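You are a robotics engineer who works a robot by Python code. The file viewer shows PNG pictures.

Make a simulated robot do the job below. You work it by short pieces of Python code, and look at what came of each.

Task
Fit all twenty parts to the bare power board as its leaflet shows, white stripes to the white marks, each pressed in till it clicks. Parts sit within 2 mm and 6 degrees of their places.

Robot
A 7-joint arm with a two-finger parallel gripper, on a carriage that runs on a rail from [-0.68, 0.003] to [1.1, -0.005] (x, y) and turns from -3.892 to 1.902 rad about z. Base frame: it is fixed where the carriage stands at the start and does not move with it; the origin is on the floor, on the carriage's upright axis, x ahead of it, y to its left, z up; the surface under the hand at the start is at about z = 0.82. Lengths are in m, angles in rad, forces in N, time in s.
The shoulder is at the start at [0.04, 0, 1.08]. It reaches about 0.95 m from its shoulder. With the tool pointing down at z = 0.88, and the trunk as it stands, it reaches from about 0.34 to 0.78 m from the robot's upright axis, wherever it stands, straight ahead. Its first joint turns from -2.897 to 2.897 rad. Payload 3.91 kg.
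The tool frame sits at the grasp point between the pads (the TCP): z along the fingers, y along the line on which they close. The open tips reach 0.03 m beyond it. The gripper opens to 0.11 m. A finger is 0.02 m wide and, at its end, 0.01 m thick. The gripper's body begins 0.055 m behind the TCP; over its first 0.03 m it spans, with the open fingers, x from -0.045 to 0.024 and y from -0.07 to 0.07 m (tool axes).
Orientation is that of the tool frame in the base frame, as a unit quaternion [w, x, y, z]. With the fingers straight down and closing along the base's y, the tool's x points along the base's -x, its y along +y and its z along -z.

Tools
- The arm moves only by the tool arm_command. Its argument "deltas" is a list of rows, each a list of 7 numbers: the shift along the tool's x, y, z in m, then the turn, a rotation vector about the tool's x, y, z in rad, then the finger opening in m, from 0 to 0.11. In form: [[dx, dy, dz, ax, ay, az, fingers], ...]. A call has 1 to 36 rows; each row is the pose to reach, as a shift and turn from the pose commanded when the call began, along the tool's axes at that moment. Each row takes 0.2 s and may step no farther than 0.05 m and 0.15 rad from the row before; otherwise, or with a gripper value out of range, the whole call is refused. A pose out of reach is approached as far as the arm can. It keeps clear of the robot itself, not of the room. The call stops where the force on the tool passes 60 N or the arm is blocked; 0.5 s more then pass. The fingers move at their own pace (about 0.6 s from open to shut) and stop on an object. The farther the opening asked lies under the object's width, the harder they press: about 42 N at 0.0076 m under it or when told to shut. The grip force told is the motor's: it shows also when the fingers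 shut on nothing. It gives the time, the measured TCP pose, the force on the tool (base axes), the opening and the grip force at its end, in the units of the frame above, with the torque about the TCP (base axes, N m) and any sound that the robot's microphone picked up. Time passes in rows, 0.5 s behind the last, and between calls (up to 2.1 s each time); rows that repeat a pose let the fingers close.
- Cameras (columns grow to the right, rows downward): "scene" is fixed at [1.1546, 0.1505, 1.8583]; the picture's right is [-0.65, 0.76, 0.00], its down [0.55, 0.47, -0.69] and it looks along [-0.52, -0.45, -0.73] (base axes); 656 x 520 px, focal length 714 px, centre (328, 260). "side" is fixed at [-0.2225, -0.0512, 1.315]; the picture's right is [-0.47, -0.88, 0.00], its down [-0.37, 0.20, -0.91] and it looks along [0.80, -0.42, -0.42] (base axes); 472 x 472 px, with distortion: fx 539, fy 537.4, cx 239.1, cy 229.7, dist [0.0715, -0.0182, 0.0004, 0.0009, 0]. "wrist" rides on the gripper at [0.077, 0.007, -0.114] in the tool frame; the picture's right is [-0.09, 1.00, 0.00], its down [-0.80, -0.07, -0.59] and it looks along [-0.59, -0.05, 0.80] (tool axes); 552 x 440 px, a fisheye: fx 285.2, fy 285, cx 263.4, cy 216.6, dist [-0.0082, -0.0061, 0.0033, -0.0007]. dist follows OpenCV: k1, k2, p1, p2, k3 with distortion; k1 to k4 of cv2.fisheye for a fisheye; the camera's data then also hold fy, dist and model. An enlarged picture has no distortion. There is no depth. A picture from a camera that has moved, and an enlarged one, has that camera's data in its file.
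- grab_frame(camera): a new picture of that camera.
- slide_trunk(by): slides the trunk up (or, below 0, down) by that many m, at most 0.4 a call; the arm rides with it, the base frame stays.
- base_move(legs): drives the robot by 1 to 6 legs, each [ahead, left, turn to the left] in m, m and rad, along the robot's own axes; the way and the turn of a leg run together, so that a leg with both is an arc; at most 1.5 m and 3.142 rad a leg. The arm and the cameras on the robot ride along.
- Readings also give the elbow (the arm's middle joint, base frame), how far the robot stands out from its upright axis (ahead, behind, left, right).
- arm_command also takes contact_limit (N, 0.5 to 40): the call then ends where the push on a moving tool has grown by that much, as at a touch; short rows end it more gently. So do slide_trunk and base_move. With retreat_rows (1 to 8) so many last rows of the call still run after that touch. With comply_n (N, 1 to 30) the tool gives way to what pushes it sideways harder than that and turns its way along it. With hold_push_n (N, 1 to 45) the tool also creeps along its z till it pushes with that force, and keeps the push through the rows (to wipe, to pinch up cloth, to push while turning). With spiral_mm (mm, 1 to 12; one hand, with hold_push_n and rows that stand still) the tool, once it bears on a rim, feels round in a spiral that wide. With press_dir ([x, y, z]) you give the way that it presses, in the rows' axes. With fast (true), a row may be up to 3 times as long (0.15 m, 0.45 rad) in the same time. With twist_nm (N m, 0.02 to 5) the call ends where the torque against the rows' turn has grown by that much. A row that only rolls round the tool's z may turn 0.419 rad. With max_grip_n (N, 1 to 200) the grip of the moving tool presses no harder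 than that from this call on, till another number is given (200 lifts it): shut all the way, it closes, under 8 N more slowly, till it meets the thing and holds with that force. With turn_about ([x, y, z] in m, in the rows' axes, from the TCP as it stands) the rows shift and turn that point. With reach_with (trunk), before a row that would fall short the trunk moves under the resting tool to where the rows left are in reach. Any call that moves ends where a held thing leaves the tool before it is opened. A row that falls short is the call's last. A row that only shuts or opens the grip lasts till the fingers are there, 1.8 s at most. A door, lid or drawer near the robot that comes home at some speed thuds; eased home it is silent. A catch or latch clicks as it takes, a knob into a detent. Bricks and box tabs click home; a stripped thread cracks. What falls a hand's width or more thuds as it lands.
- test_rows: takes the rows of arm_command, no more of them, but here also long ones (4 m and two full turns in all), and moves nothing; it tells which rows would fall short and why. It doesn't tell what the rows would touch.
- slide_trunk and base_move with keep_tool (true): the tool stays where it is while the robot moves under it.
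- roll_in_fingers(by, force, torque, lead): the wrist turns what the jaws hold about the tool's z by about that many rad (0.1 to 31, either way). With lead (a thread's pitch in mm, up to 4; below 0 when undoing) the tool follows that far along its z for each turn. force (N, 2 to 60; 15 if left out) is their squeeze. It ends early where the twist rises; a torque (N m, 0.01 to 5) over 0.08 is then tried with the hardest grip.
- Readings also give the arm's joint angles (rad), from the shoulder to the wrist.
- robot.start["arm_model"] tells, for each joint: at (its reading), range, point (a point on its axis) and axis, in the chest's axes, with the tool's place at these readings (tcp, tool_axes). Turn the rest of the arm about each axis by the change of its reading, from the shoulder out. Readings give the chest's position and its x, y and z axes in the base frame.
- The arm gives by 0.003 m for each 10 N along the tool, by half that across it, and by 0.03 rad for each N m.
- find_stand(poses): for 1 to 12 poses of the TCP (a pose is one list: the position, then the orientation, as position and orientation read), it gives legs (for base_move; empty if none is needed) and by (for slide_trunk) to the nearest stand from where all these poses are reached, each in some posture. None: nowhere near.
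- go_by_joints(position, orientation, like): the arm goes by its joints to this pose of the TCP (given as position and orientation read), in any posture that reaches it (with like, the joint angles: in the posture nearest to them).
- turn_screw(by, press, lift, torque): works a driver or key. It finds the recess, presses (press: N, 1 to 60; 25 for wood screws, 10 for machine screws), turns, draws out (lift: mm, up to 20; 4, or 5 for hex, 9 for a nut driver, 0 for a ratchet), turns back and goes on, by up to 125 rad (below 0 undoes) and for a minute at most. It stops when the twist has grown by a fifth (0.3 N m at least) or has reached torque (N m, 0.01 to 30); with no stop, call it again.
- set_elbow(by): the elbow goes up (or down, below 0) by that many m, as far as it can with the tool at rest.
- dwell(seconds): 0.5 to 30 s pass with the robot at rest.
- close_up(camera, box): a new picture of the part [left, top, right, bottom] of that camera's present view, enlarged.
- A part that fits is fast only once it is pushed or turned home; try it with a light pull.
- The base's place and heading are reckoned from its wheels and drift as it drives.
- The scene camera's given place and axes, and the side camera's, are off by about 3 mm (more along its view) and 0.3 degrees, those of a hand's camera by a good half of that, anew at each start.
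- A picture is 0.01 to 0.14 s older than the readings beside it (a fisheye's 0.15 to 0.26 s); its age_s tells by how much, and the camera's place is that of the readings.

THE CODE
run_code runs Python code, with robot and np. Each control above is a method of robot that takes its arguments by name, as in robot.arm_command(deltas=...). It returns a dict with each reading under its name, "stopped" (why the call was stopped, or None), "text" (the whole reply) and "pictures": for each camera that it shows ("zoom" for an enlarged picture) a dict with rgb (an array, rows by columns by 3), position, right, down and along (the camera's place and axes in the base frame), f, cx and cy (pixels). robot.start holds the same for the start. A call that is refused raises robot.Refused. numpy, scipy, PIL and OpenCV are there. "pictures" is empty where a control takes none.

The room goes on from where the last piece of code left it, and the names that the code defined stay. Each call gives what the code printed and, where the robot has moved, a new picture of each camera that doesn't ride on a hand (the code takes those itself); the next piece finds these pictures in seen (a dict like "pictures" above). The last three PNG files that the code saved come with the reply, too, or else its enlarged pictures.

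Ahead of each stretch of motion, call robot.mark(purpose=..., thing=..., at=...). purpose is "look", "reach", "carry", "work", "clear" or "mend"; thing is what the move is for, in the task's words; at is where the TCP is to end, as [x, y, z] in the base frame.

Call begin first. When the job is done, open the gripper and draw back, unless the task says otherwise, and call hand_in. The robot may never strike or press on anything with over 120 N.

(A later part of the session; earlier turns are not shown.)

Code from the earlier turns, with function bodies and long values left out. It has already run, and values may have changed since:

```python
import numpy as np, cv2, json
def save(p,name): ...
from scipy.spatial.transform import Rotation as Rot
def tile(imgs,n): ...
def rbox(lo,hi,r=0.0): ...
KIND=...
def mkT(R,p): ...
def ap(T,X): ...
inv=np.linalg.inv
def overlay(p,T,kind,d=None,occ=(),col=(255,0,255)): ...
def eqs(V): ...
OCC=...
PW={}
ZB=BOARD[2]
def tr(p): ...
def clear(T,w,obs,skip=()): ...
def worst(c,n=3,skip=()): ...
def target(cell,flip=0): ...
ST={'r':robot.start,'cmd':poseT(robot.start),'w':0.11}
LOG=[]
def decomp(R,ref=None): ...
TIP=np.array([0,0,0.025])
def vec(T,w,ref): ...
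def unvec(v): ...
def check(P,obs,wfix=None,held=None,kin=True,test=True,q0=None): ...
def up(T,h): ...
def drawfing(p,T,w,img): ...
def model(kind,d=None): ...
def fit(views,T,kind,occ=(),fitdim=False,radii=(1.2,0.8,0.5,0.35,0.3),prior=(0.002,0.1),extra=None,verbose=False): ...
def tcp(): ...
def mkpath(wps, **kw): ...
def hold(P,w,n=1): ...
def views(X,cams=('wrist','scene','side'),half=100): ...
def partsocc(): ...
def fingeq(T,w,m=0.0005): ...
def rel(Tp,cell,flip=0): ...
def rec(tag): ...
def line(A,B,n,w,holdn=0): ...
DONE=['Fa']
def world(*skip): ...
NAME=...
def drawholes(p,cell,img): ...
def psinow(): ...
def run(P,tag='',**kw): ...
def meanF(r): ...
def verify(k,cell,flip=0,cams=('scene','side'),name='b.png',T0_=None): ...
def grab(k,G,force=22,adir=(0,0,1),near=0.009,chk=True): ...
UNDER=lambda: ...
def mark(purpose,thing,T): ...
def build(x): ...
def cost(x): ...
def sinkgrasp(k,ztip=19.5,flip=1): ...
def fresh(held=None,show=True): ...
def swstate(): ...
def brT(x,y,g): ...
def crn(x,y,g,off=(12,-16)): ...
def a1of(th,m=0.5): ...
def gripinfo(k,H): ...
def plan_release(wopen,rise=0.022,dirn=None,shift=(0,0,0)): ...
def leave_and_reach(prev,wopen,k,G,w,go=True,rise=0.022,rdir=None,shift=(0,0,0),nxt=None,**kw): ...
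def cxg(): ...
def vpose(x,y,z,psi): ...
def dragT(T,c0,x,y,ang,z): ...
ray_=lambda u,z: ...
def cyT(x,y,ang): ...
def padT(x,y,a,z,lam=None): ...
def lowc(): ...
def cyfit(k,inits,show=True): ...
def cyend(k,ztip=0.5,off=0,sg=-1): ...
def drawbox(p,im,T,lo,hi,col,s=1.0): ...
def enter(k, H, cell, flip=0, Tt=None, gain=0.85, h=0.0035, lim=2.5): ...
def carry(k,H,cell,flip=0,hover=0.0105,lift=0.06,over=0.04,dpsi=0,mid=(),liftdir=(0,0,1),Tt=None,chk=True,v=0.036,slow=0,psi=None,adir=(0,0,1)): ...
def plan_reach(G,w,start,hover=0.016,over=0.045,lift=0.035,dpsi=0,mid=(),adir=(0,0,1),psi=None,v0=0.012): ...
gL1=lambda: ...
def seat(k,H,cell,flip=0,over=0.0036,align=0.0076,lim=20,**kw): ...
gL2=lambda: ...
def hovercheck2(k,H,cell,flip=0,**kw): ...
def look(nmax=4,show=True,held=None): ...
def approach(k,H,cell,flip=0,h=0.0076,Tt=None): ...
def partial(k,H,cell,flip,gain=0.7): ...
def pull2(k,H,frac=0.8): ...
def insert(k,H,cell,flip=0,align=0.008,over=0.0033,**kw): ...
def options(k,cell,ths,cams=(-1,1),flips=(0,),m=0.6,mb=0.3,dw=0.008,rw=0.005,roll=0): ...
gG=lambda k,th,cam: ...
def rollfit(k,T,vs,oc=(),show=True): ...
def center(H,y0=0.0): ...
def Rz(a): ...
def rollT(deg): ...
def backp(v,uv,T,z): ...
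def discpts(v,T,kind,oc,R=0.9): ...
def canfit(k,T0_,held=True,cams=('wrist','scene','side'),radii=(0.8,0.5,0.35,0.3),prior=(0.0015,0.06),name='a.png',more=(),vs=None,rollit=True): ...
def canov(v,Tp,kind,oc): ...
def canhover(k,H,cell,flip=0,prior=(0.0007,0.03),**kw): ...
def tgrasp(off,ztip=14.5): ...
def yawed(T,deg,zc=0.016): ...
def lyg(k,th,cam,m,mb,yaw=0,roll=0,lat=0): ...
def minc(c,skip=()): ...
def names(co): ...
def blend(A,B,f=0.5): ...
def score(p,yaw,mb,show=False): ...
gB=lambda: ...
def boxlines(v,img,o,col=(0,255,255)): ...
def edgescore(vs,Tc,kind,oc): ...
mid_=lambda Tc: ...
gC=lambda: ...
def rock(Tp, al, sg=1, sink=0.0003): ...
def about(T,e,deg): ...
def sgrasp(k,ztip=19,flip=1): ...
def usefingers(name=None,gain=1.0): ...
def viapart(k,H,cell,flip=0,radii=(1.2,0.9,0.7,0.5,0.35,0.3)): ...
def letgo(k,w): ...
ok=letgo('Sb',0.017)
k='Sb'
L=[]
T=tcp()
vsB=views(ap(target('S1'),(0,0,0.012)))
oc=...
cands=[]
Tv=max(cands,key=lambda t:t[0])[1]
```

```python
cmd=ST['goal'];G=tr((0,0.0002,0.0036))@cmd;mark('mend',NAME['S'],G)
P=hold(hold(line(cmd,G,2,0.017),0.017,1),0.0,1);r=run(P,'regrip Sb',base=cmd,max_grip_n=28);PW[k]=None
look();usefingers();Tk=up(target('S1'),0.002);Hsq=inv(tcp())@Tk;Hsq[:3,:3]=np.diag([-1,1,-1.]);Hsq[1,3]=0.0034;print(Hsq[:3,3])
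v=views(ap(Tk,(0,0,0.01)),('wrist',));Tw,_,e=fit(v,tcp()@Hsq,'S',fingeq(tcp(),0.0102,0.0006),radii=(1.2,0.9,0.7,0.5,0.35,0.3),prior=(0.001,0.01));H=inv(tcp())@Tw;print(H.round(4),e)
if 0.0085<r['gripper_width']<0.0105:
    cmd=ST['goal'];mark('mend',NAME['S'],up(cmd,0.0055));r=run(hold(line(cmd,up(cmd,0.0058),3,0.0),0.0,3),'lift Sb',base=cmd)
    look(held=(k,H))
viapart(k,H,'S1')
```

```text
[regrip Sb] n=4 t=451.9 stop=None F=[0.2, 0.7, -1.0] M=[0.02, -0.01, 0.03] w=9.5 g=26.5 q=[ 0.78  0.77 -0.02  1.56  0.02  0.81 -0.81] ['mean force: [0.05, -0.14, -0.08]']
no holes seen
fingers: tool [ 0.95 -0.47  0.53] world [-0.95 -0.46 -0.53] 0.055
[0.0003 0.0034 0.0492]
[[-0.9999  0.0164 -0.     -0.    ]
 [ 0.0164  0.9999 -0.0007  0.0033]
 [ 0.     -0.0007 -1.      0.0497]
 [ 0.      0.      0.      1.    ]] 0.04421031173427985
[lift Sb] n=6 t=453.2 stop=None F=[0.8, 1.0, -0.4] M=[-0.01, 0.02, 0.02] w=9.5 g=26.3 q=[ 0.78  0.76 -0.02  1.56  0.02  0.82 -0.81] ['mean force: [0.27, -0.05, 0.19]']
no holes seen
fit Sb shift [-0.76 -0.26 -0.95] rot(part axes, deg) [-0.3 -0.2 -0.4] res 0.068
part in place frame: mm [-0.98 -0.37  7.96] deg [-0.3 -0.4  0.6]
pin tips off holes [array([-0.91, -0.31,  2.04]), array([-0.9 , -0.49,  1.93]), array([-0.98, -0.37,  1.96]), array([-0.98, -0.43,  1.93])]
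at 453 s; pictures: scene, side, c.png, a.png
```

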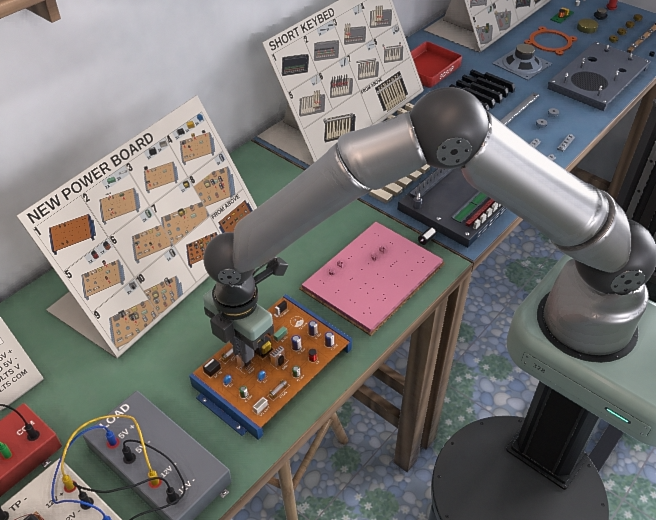

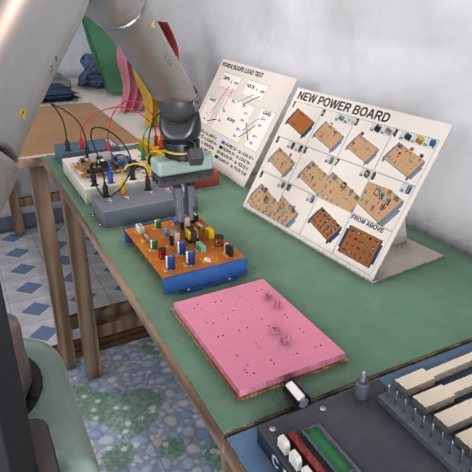

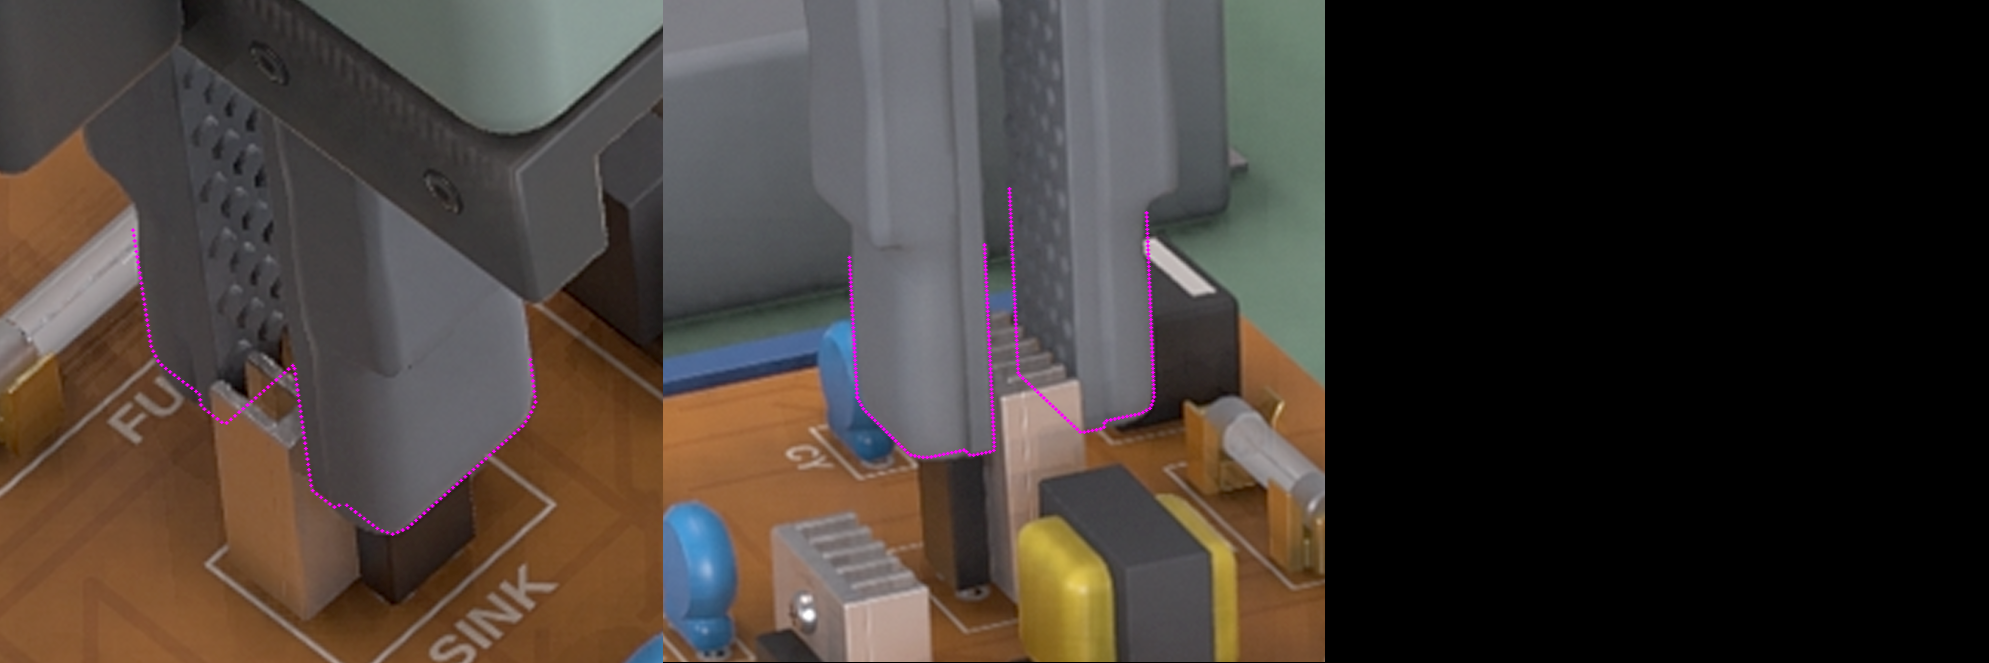

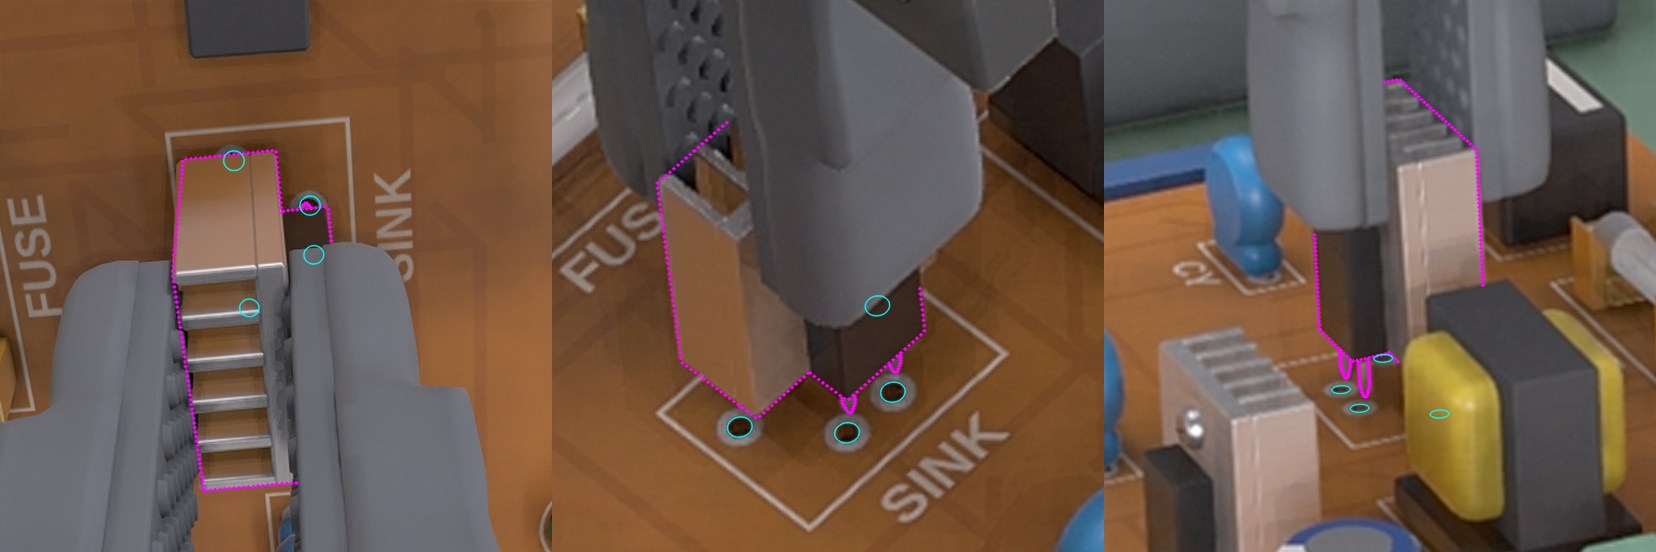

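```python
Tp=tcp()@H;Tg=target('S1');D=inv(Tg)@Tp;D[:3,3]=(-0.0005,0.0,0);Tt=Tg@blend(np.eye(4),D,0.7);Tt[:3,3]=ap(Tg,(-0.0005,0.00005,0))
Gp=Tt@inv(H);mark('mend',NAME['S'],Gp)
P=hold(mkpath([dict(T=up(Gp,0.0068),r=0.0005,v=0.002),dict(T=up(Gp,0.0032),v=0.002)],v0=0.0015,vend=0.001),0.0,3);r=run(P,'enter Sb',contact_limit=8)
look(held=(k,H));viapart(k,H,'S1',radii=(1.5,1.2,0.9,0.7,0.5,0.35,0.3))
```

```text
[enter Sb] n=6 t=454.6 stop=None F=[-0.9, 0.8, -0.5] M=[0.03, 0.04, 0.0] w=9.5 g=26.5 q=[ 0.78  0.77 -0.02  1.55  0.02  0.83 -0.81] ['mean force: [-0.41, 0.17, 0.15]']
no holes seen
fit Sb shift [-0.38  1.07 -0.61] rot(part axes, deg) [-0.3 -0.3 -0.4] res 0.052
part in place frame: mm [ 0.41 -0.    3.63] deg [-0.1  0.1  0.5]
pin tips off holes [array([ 0.43,  0.07, -2.38]), array([ 0.43, -0.09, -2.35]), array([ 0.36,  0.02, -2.38]), array([ 0.36, -0.04, -2.37])]
at 455 s; pictures: scene, side, a.png
```

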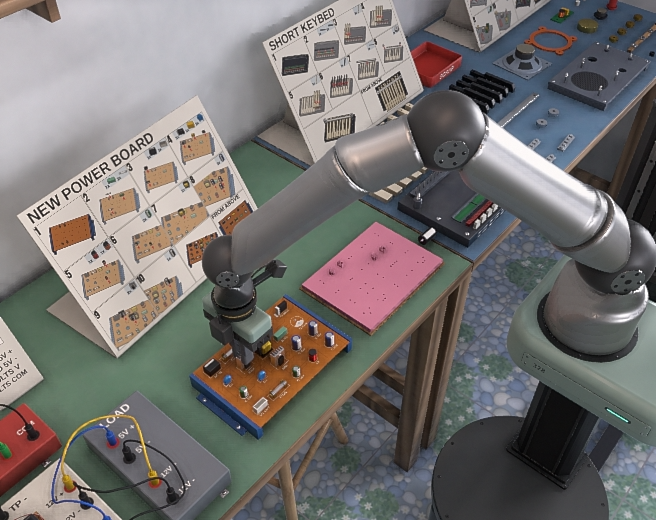

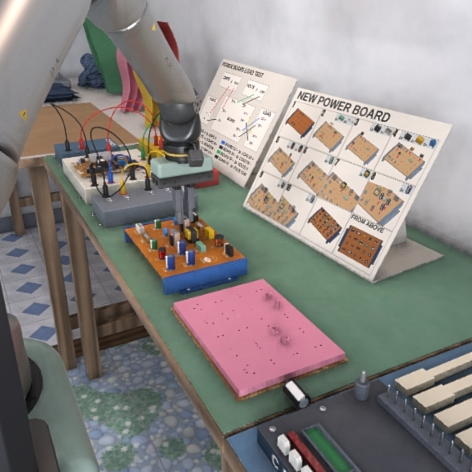

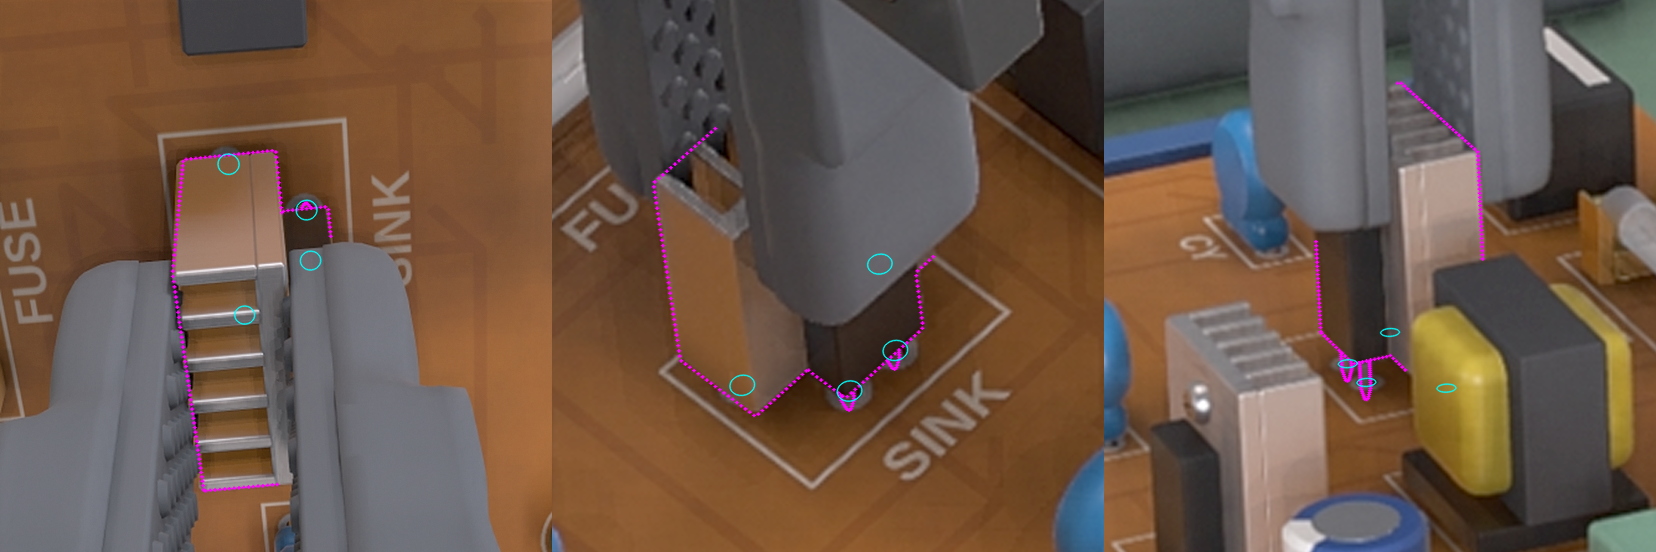

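```python
cmd=ST['goal'];ps=psinow();mark('mend',NAME['S'],up(tcp(),-0.0036))
Ts=[tr(np.array(d)/1000)@cmd for d in((-0.1,0,-1.8),(-0.25,0.05,-3.6),(-0.5,0.2,-5.4),(-0.7,0.3,-7.0),(-0.8,0.35,-8.0))]
r=run(hold(np.array([vec(T_,0.0,ps) for T_ in Ts]),0.0,2),'press Sb',base=cmd,contact_limit=18)
if 'snap' in r['text']:
    F=meanF(r);c2=ST['goal'];h=min(F[2]/3000+0.0006,0.0052);print(F,h)
    T2=tr((0.0003,-0.0001,h))@c2;r=run(hold(line(c2,T2,3,0.0),0.0,2),'pull Sb',base=c2)
Tv,_=verify('Sb','S1',0,T0_=up(target('S1'),0.0005),name='b.png')
```

```text
[press Sb] n=7 t=456.2 stop=None F=[0.5, -0.1, 13.7] M=[0.04, 0.07, 0.0] w=9.4 g=26.4 q=[ 0.78  0.78 -0.02  1.55  0.02  0.82 -0.81] ['mean force: [0.11, -0.51, 13.5]', 'heard: snap']
[ 0.11 -0.51 13.5 ] 0.0050999999999999995
[pull Sb] n=5 t=457.3 stop=None F=[-0.3, -2.4, 1.8] M=[-0.09, -0.04, 0.02] w=9.4 g=25.9 q=[ 0.78  0.78 -0.02  1.55  0.02  0.82 -0.81] ['mean force: [0.06, -3.04, 1.52]']
part in place frame: mm [0.24 0.02 0.23] deg [ 0.9 -0.6  0.5]
at 457 s; pictures: scene, side, b.png
```

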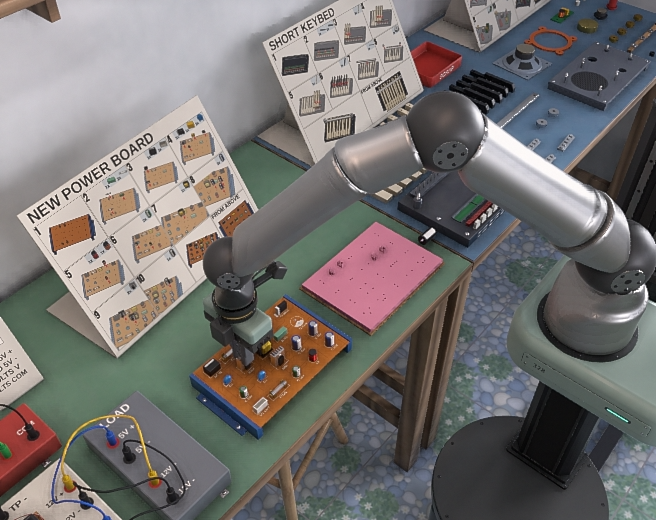

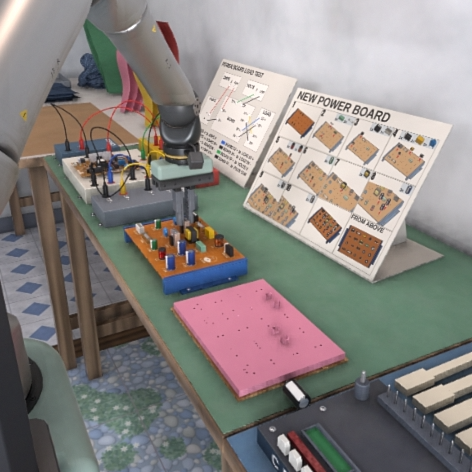

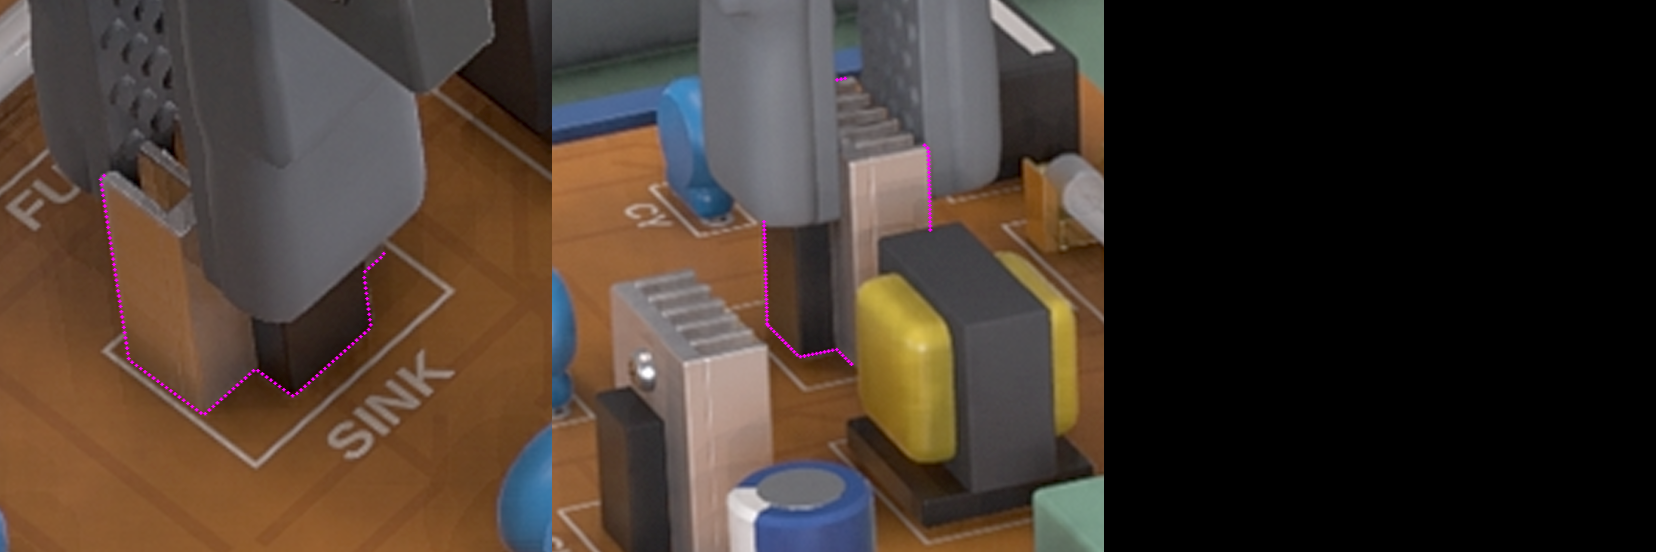

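```python
c2=ST['goal'];T2=tr((0.0,-0.0005,0.0012))@c2;r=run(hold(line(c2,T2,2,0.0),0.0,2),'pull Sb',base=c2)
```

```text
[pull Sb] n=4 t=458.2 stop=None F=[-0.8, -0.3, -2.2] M=[-0.05, -0.07, 0.02] w=9.4 g=26.7 q=[ 0.78  0.78 -0.02  1.55  0.02  0.82 -0.81] ['mean force: [-0.44, -0.56, -2.63]']
at 458 s; pictures: scene, side
```

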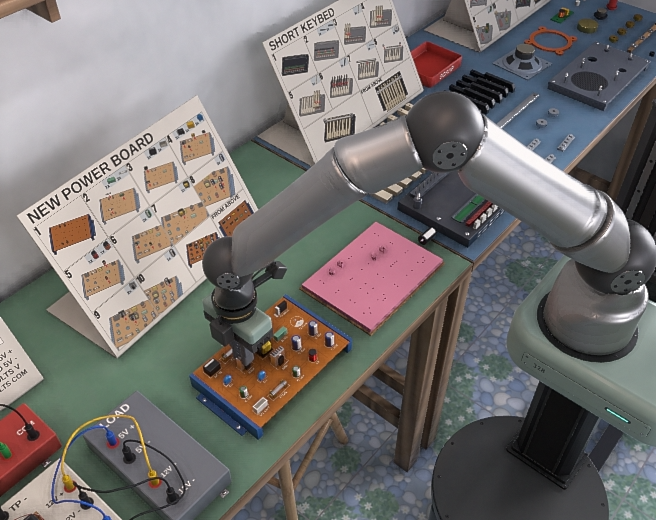

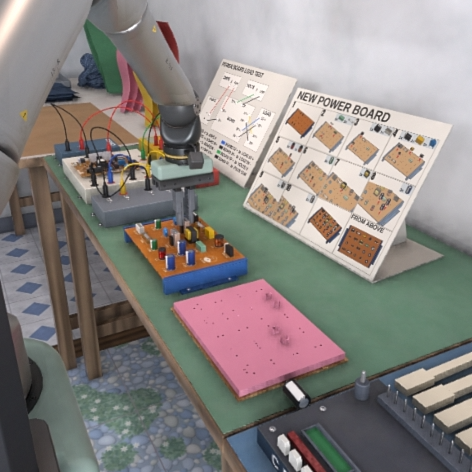

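```python
ST['purpose']=None;PW['Sb']=target('S1');DONE.append('Sb')
c2=ST['goal'];T2=up(c2,-0.0008);mark('clear',NAME['S'],T2);r=run(line(c2,T2,2,0.0),'slacken',base=c2,max_grip_n=8)
ok='pop' not in r['text'] and letgo('Sb',0.017);print(ok)
if ok:
    k='K';G,Hh=lyg(k,35,1,13,2.0);cmd=ST['goal'];s=vec(cmd,0.017,psinow())
    P1=mkpath([dict(T=up(cmd,0.016),w=0.017)],start=s,v0=0.003,vend=0.014);P2=plan_reach(G,0.034,P1[-1],hover=0.014,lift=0.025,over=0.05,psi=-0.04,adir=(0.1,0,1))
    check(np.vstack([P1,P2]),world('Sb'))
    mark('clear',NAME['S'],unvec(P1[-1]));r=run(P1,'rise',base=cmd)
    if not r['stopped'] and 'pop' not in r['text']:
        mark('reach',NAME['K'],G);r=run(P2,'to K',base=ST['goal']);look();rec('hover K')
        Tv,_=verify('Sb','S1',0)
        Tp=canfit(k,PW[k],held=False,radii=(1,0.6,0.4,0.3),prior=(0.002,0.1),more=OCC,name=None);print(Tp.round(4))
        save(tile([drawfing(v,tcp(),ST['r']['gripper_width'],canov(v,Tp,'K',ST['oc'])) for v in ST['vs']],3),'a.png')
```

```text
[slacken] n=2 t=458.7 stop=None F=[0.0, 0.2, -2.9] M=[-0.04, -0.02, -0.03] w=9.4 g=26.2 q=[ 0.78  0.78 -0.02  1.55  0.02  0.82 -0.81] []
[open] n=2 t=459.5 stop=None F=[-0.1, 0.2, 0.5] M=[-0.02, 0.03, -0.02] w=17.5 g=0.1 q=[ 0.78  0.78 -0.02  1.55  0.02  0.82 -0.81] ['mean force: [-0.18, -0.43, -1.06]']
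True
25 rows; K:6.6@21 keybed:14.4@21 table:16.0@21 clip:17.9@0 T1:17.9@0 Fa:20.6@0 CYa:20.7@0
  ik err 0.0 margin 0.30 joint/row (np.int64(4), 12) [ 2.28  0.67  0.22  2.13  0.6   0.75 -2.58]
  test: every row is in reach
[rise] n=2 t=460.3 stop=None F=[-0.3, -1.0, 0.0] M=[-0.02, -0.05, -0.01] w=17.5 g=0.1 q=[ 0.78  0.75 -0.02  1.54  0.02  0.85 -0.81] []
[to K] n=23 t=464.9 stop=None F=[-0.4, -0.2, 0.3] M=[-0.03, -0.02, 0.02] w=34.5 g=0.1 q=[ 2.33  0.66  0.29  2.12  0.52  0.74 -2.5 ] ['mean force: [0.4, -0.17, -0.3]']
seen-read [ 0.11 -0.71 -0.04 -0.16  0.8   0.56] n 6 res 0.17 sig [0.39 0.17 0.64] 
goal-seen [ -0.35   4.16  -3.7   -8.96 -10.36  -6.63]
part in place frame: mm [0.14 0.03 0.29] deg [ 0.8 -0.7  0.6]
  stripe edges ('side', 'top', [(-1, -29.1, 0.19), (1, 29.2, 0.17)]) -> roll 0.0
canfit K shift [0.07 0.11 0.26] rot(part axes) [0.8 0.4 1.6] res 0.062 disc [('side', 34, np.float64(0.614))]
[[-0.0226  0.0239 -0.9995  0.2357]
 [-0.9162  0.3995  0.0302 -0.3693]
 [ 0.4     0.9164  0.0129  0.832 ]
 [ 0.      0.      0.      1.    ]]
at 465 s; pictures: scene, side, b.png, a.png
```

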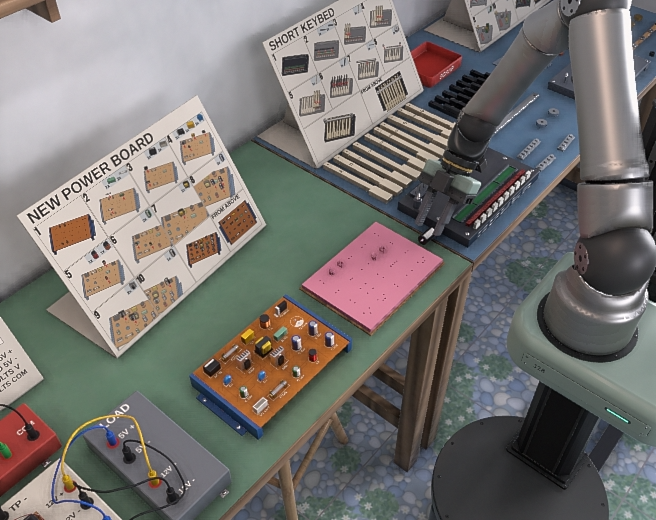

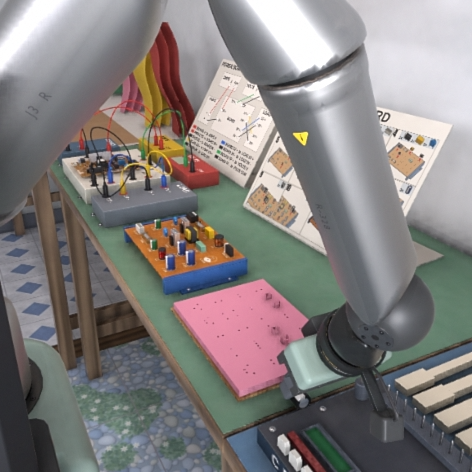

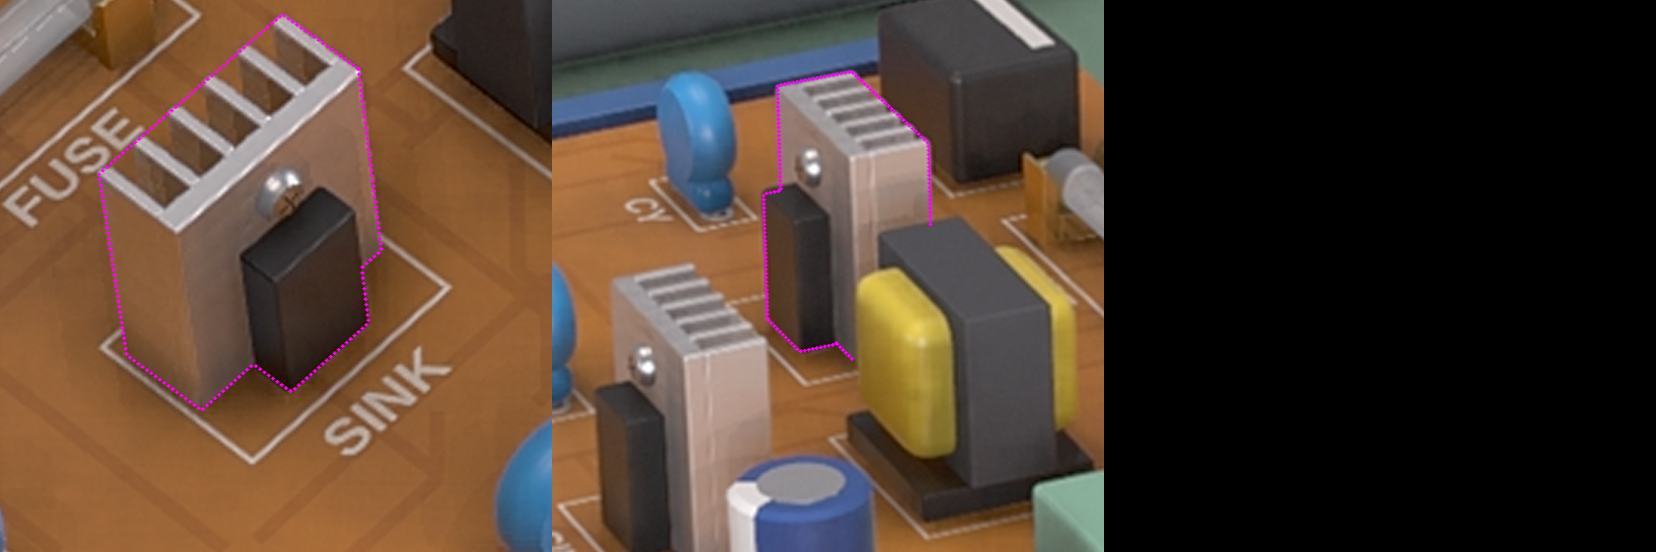

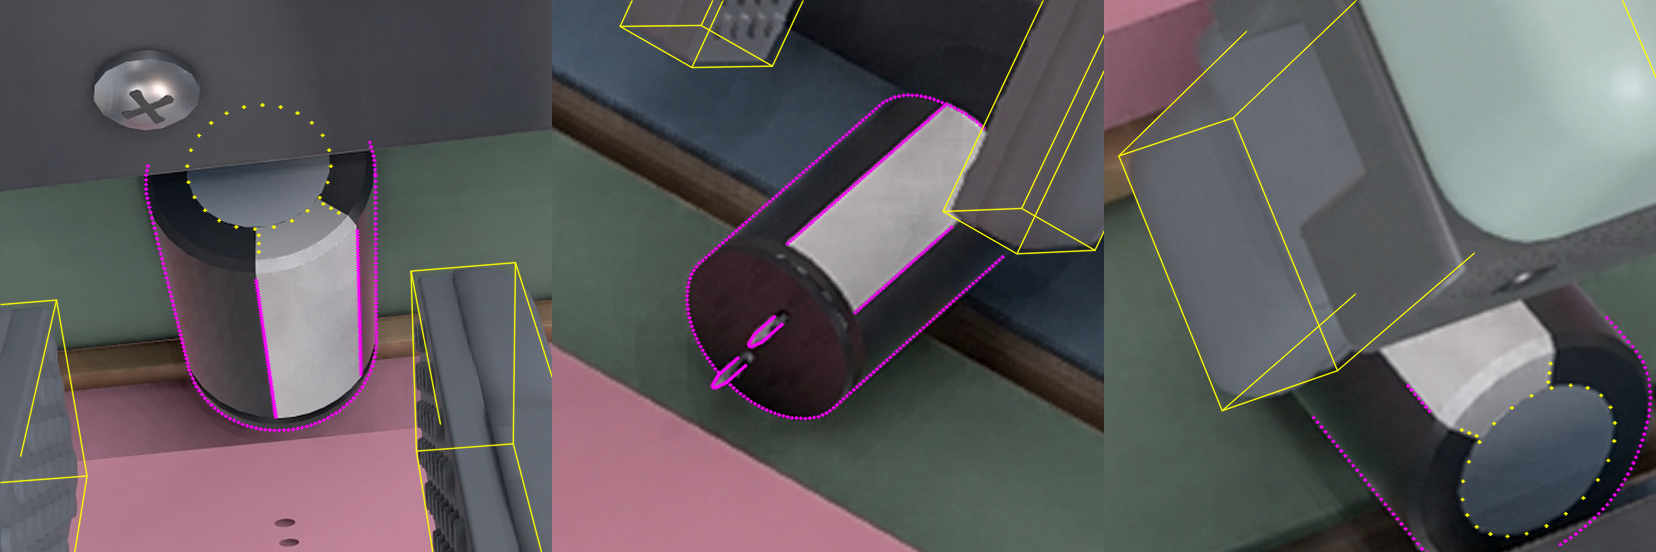

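```python
PW[k]=Tp;G,Hh=lyg(k,35,1,13,2.3);e=(ST['goal']-tcp())[:3,3];G=tr(-0.15*e)@G
Tk=grab(k,G,28,near=0.012);Tp=canfit(k,tcp()@center(inv(tcp())@Tk),radii=(1.5,1,0.6,0.4,0.3),prior=(0.002,0.08),more=OCC);H=inv(tcp())@Tp;gripinfo(k,H);print(H.round(4))
Gp=target('C400')@inv(H);print(Gp[:3,2].round(2),decomp(Gp[:3,:3]),worst(clear(Gp,0.021,world()),5),worst(clear(Gp,0.027,world()),5))
P,Gp=carry(k,H,'C400',0,lift=0.075,over=0.045,psi=1.18,liftdir=(0.05,0,1));print(P[:,:6].round(3)[::3])
```

```text
5 rows; table:2.9@3 keybed:5.7@3 keypost*:15.5@3 keypost:20.3@3 keytop:20.4@3 keypins*:26.5@3 foambase:29.3@3
[grip K] n=6 t=466.7 stop=None F=[0.5, 0.4, 0.2] M=[0.0, -0.01, -0.03] w=20.8 g=18.3 q=[ 2.33  0.71  0.27  2.12  0.54  0.73 -2.56] ['mean force: [0.42, -0.21, -0.29]']
seen-read [ 0.06 -0.13 -0.61  1.5   0.14 -0.05] n 5 res 0.17 sig [0.2  0.17 0.25] 
goal-seen [ 0.44  0.05 -0.35 -5.    5.17 -4.47]
canfit K shift [ 0.2  -0.13 -0.11] rot(part axes) [-0.3 -0.  10.7] res 0.062 disc []
finger tip corners in part frame [[-4.7, -6.7, 29.7], [2.0, 3.1, 13.5]] hand axis [-0.46 -0.66 -0.59]
[[-0.3343 -0.4881  0.8062 -0.0187]
 [-0.823   0.5681  0.0026 -0.0001]
 [-0.4593 -0.6626 -0.5916  0.041 ]
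 [ 0.      0.      0.      1.    ]]
[-0.46 -0.66 -0.59] [-0.7681  0.5379  0.9631] ['Ba:2.4', 'R:9.1', 'under:13.5', 'board:13.5', 'rail:15.2'] ['Ba:2.4', 'R:7.4', 'under:13.5', 'board:13.5', 'rail:13.7']
25 rows; held-under:4.5@21 held-board:4.5@21 held-table:8.6@0 Ba:10.8@21 keybed:11.4@0 table:11.7@0 held-foam:12.6@0
  ik err 0.0 margin 0.11 joint/row (np.int64(4), 8) [-0.17  1.08 -0.99  1.99 -0.21  0.48 -1.28]
  test: every row is in reach
[[ 0.212 -0.369  0.843 -0.011 -0.616 -0.027]
 [ 0.243 -0.372  0.911 -0.072 -0.524  0.052]
 [ 0.32  -0.381  0.916 -0.234 -0.276  0.264]
 [ 0.396 -0.39   0.92  -0.397 -0.028  0.477]
 [ 0.473 -0.399  0.925 -0.559  0.22   0.69 ]
 [ 0.547 -0.408  0.93  -0.718  0.462  0.898]
 [ 0.571 -0.411  0.896 -0.768  0.538  0.963]
 [ 0.571 -0.411  0.886 -0.768  0.538  0.963]
 [ 0.571 -0.411  0.886 -0.768  0.538  0.963]]
at 467 s; pictures: scene, side, a.png
```

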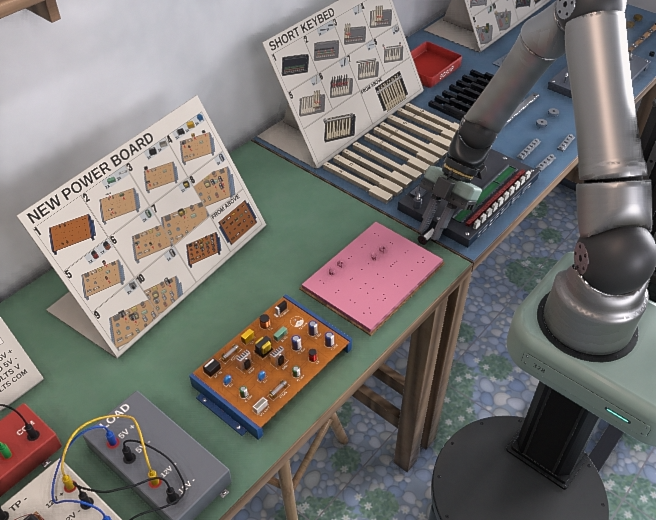

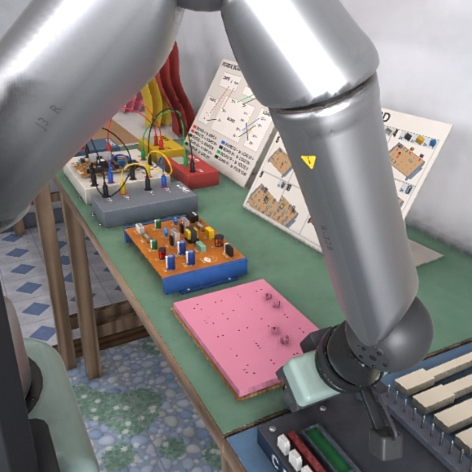

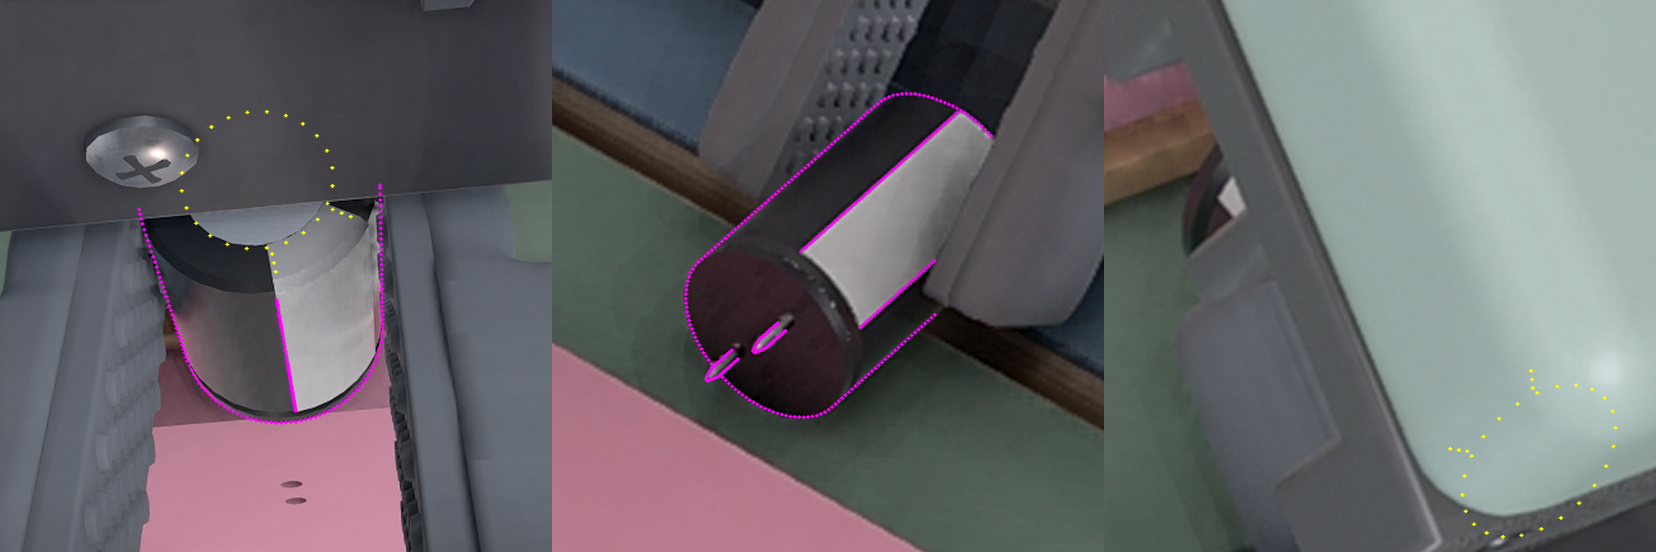

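```python
Tm=unvec(np.array([0.43,-0.425,0.925,-0.25,0.1,0.55,0]))
P,Gp=carry(k,H,'C400',0,lift=0.075,over=0.045,psi=1.0,liftdir=(0.05,0,1),mid=[dict(T=Tm,r=0.06,psi=0.55)]);print(P[:,:6].round(3)[::3]);print(ST['r']['grasp_force'])
```

```text
25 rows; held-under:4.5@21 held-board:4.5@21 held-table:8.8@0 Ba:10.8@21 keybed:11.5@0 table:12.0@0 held-foam:12.6@0
  ik err 0.0 margin 0.27 joint/row (np.int64(4), 6) [ 0.34  0.77 -0.31  1.99 -1.12  0.83 -0.58]
  test: every row is in reach
[[ 0.212 -0.369  0.843 -0.011 -0.616 -0.027]
 [ 0.247 -0.377  0.911 -0.046 -0.511  0.057]
 [ 0.33  -0.399  0.918 -0.139 -0.232  0.282]
 [ 0.414 -0.419  0.924 -0.243  0.044  0.507]
 [ 0.485 -0.42   0.927 -0.451  0.27   0.71 ]
 [ 0.549 -0.413  0.93  -0.689  0.471  0.9  ]
 [ 0.571 -0.411  0.897 -0.768  0.538  0.963]
 [ 0.571 -0.411  0.886 -0.768  0.538  0.963]
 [ 0.571 -0.411  0.886 -0.768  0.538  0.963]]
18.3
at 467 s; pictures: scene, side
```

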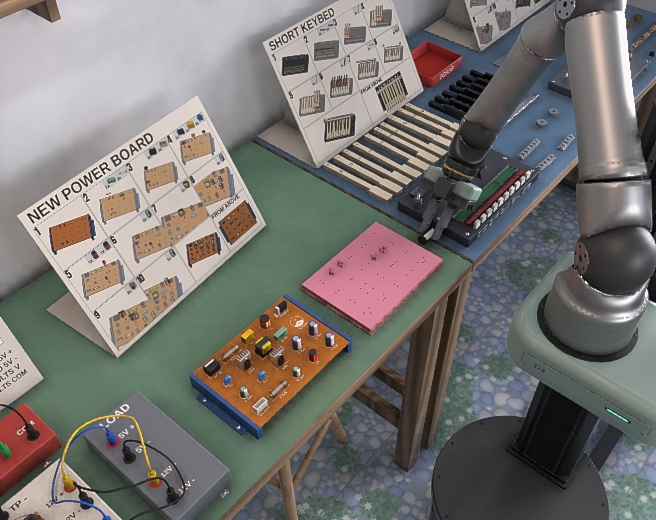

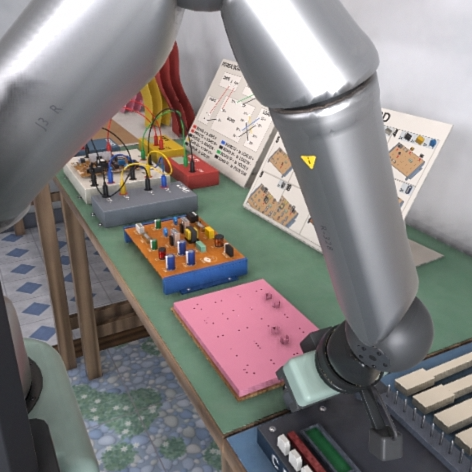

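```python
mark('carry',NAME[KIND[k]],Gp);r=run(P,'carry K',max_grip_n=28)
H1=canhover(k,H,'C400',more=partsocc());gripinfo(k,H1)
```

```text
[carry K] n=25 t=471.8 stop=None F=[0.1, 0.2, -0.2] M=[-0.01, -0.01, -0.04] w=20.8 g=24.3 q=[ 0.14  0.83 -0.55  1.99 -0.92  0.7  -0.7 ] ['mean force: [-0.27, -0.01, 0.09]']
seen-read [-2.5   0.08 -0.58 -0.01  0.78  0.63] n 36 res 0.1 sig [0.15 0.09 0.24] 
goal-seen [-0.68  0.89  0.83  4.5   0.76  6.63]
part in place frame: mm [ 0.59 -0.99  9.74] deg [-0.3 -0.  -0.4]
  stripe edges ('wrist', 'side', [(-1, -29.1, 0.37)]) -> roll -0.1
canfit K shift [-0.2  -0.14 -0.32] rot(part axes) [ 0.6 -0.   0.5] res 0.057 disc [('wrist', 34, np.float64(0.612)), ('scene', 29, np.float64(0.615))]
part in place frame: mm [ 0.39 -1.12  9.42] deg [ 0.4 -0.1  0.1]
pin tips off holes [array([ 0.41, -1.08,  3.39]), array([ 0.38, -1.08,  3.45])]
finger tip corners in part frame [[-4.5, -6.2, 30.1], [2.3, 3.4, 13.8]] hand axis [-0.47 -0.66 -0.58]
at 472 s; pictures: scene, side, a.png
```

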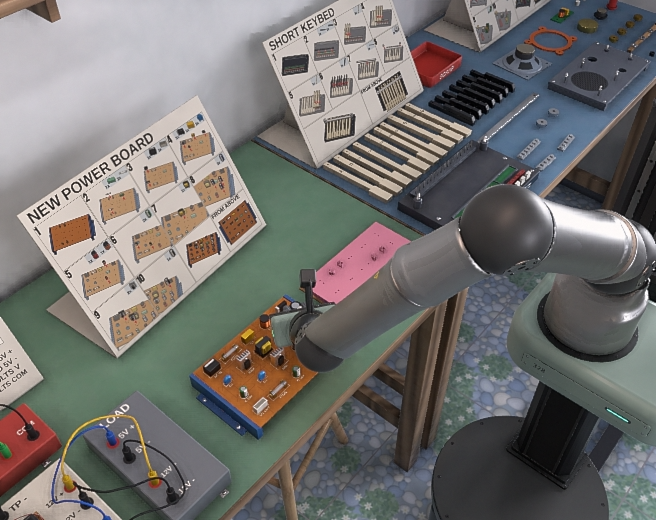

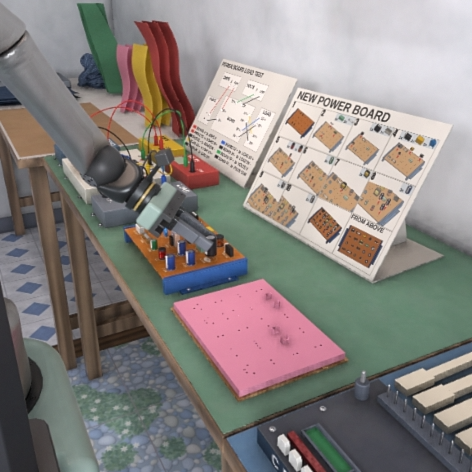

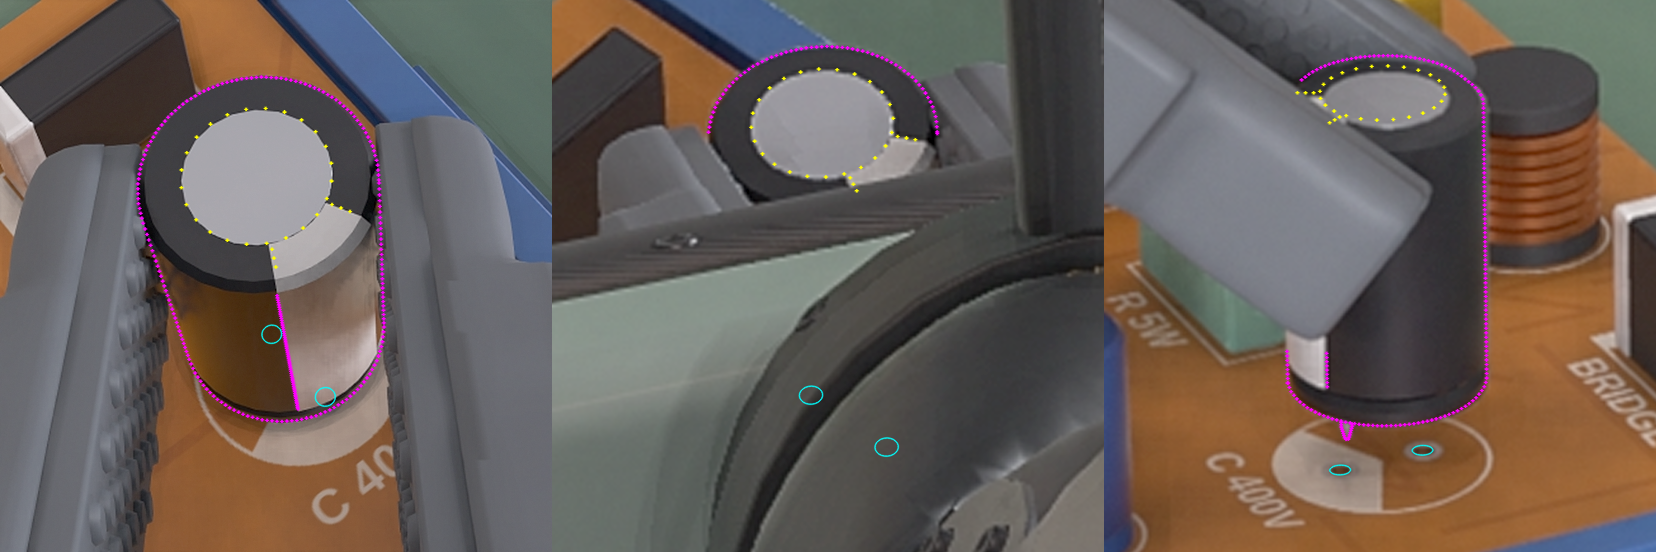

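```python
H=H1;Gp=target('C400')@inv(H);print(worst(clear(Gp,0.021,world()),3))
ok=seat(k,H,'C400',0,over=0.003,align=0.0078,lim=18,Tt=partial(k,H,'C400',0,0.7));print(worst(clear(tcp(),0.021,world('K')),3))
```

```text
['Ba:2.0', 'R:9.2', 'under:13.8']
[insert K] n=9 t=473.8 stop=None F=[-0.9, -0.4, 9.1] M=[-0.17, 0.15, 0.04] w=20.8 g=24.5 q=[ 0.13  0.87 -0.56  1.99 -0.93  0.7  -0.67] ['mean force: [-1.77, -0.63, 9.22]', 'heard: snap']
9.2 N -> ease off 2.8 mm
[ease K] n=4 t=474.7 stop=None F=[-0.6, 0.2, -0.1] M=[-0.04, -0.04, 0.05] w=20.8 g=24.5 q=[ 0.13  0.86 -0.56  1.99 -0.93  0.69 -0.67] []
seen-read [-1.52 -0.49 -1.71 -0.7  -0.4   0.78] n 33 res 0.12 sig [0.13 0.08 0.22] 
goal-seen [ 0.06 -0.62  0.37  3.76 -5.98 -4.08]
part in place frame: mm [-0.1   0.09 -0.43] deg [-0.2  0.3  0.2]
SEATED
['Ba:1.6', 'R:8.8', 'under:13.4']
at 475 s; pictures: scene, side, a.png
```

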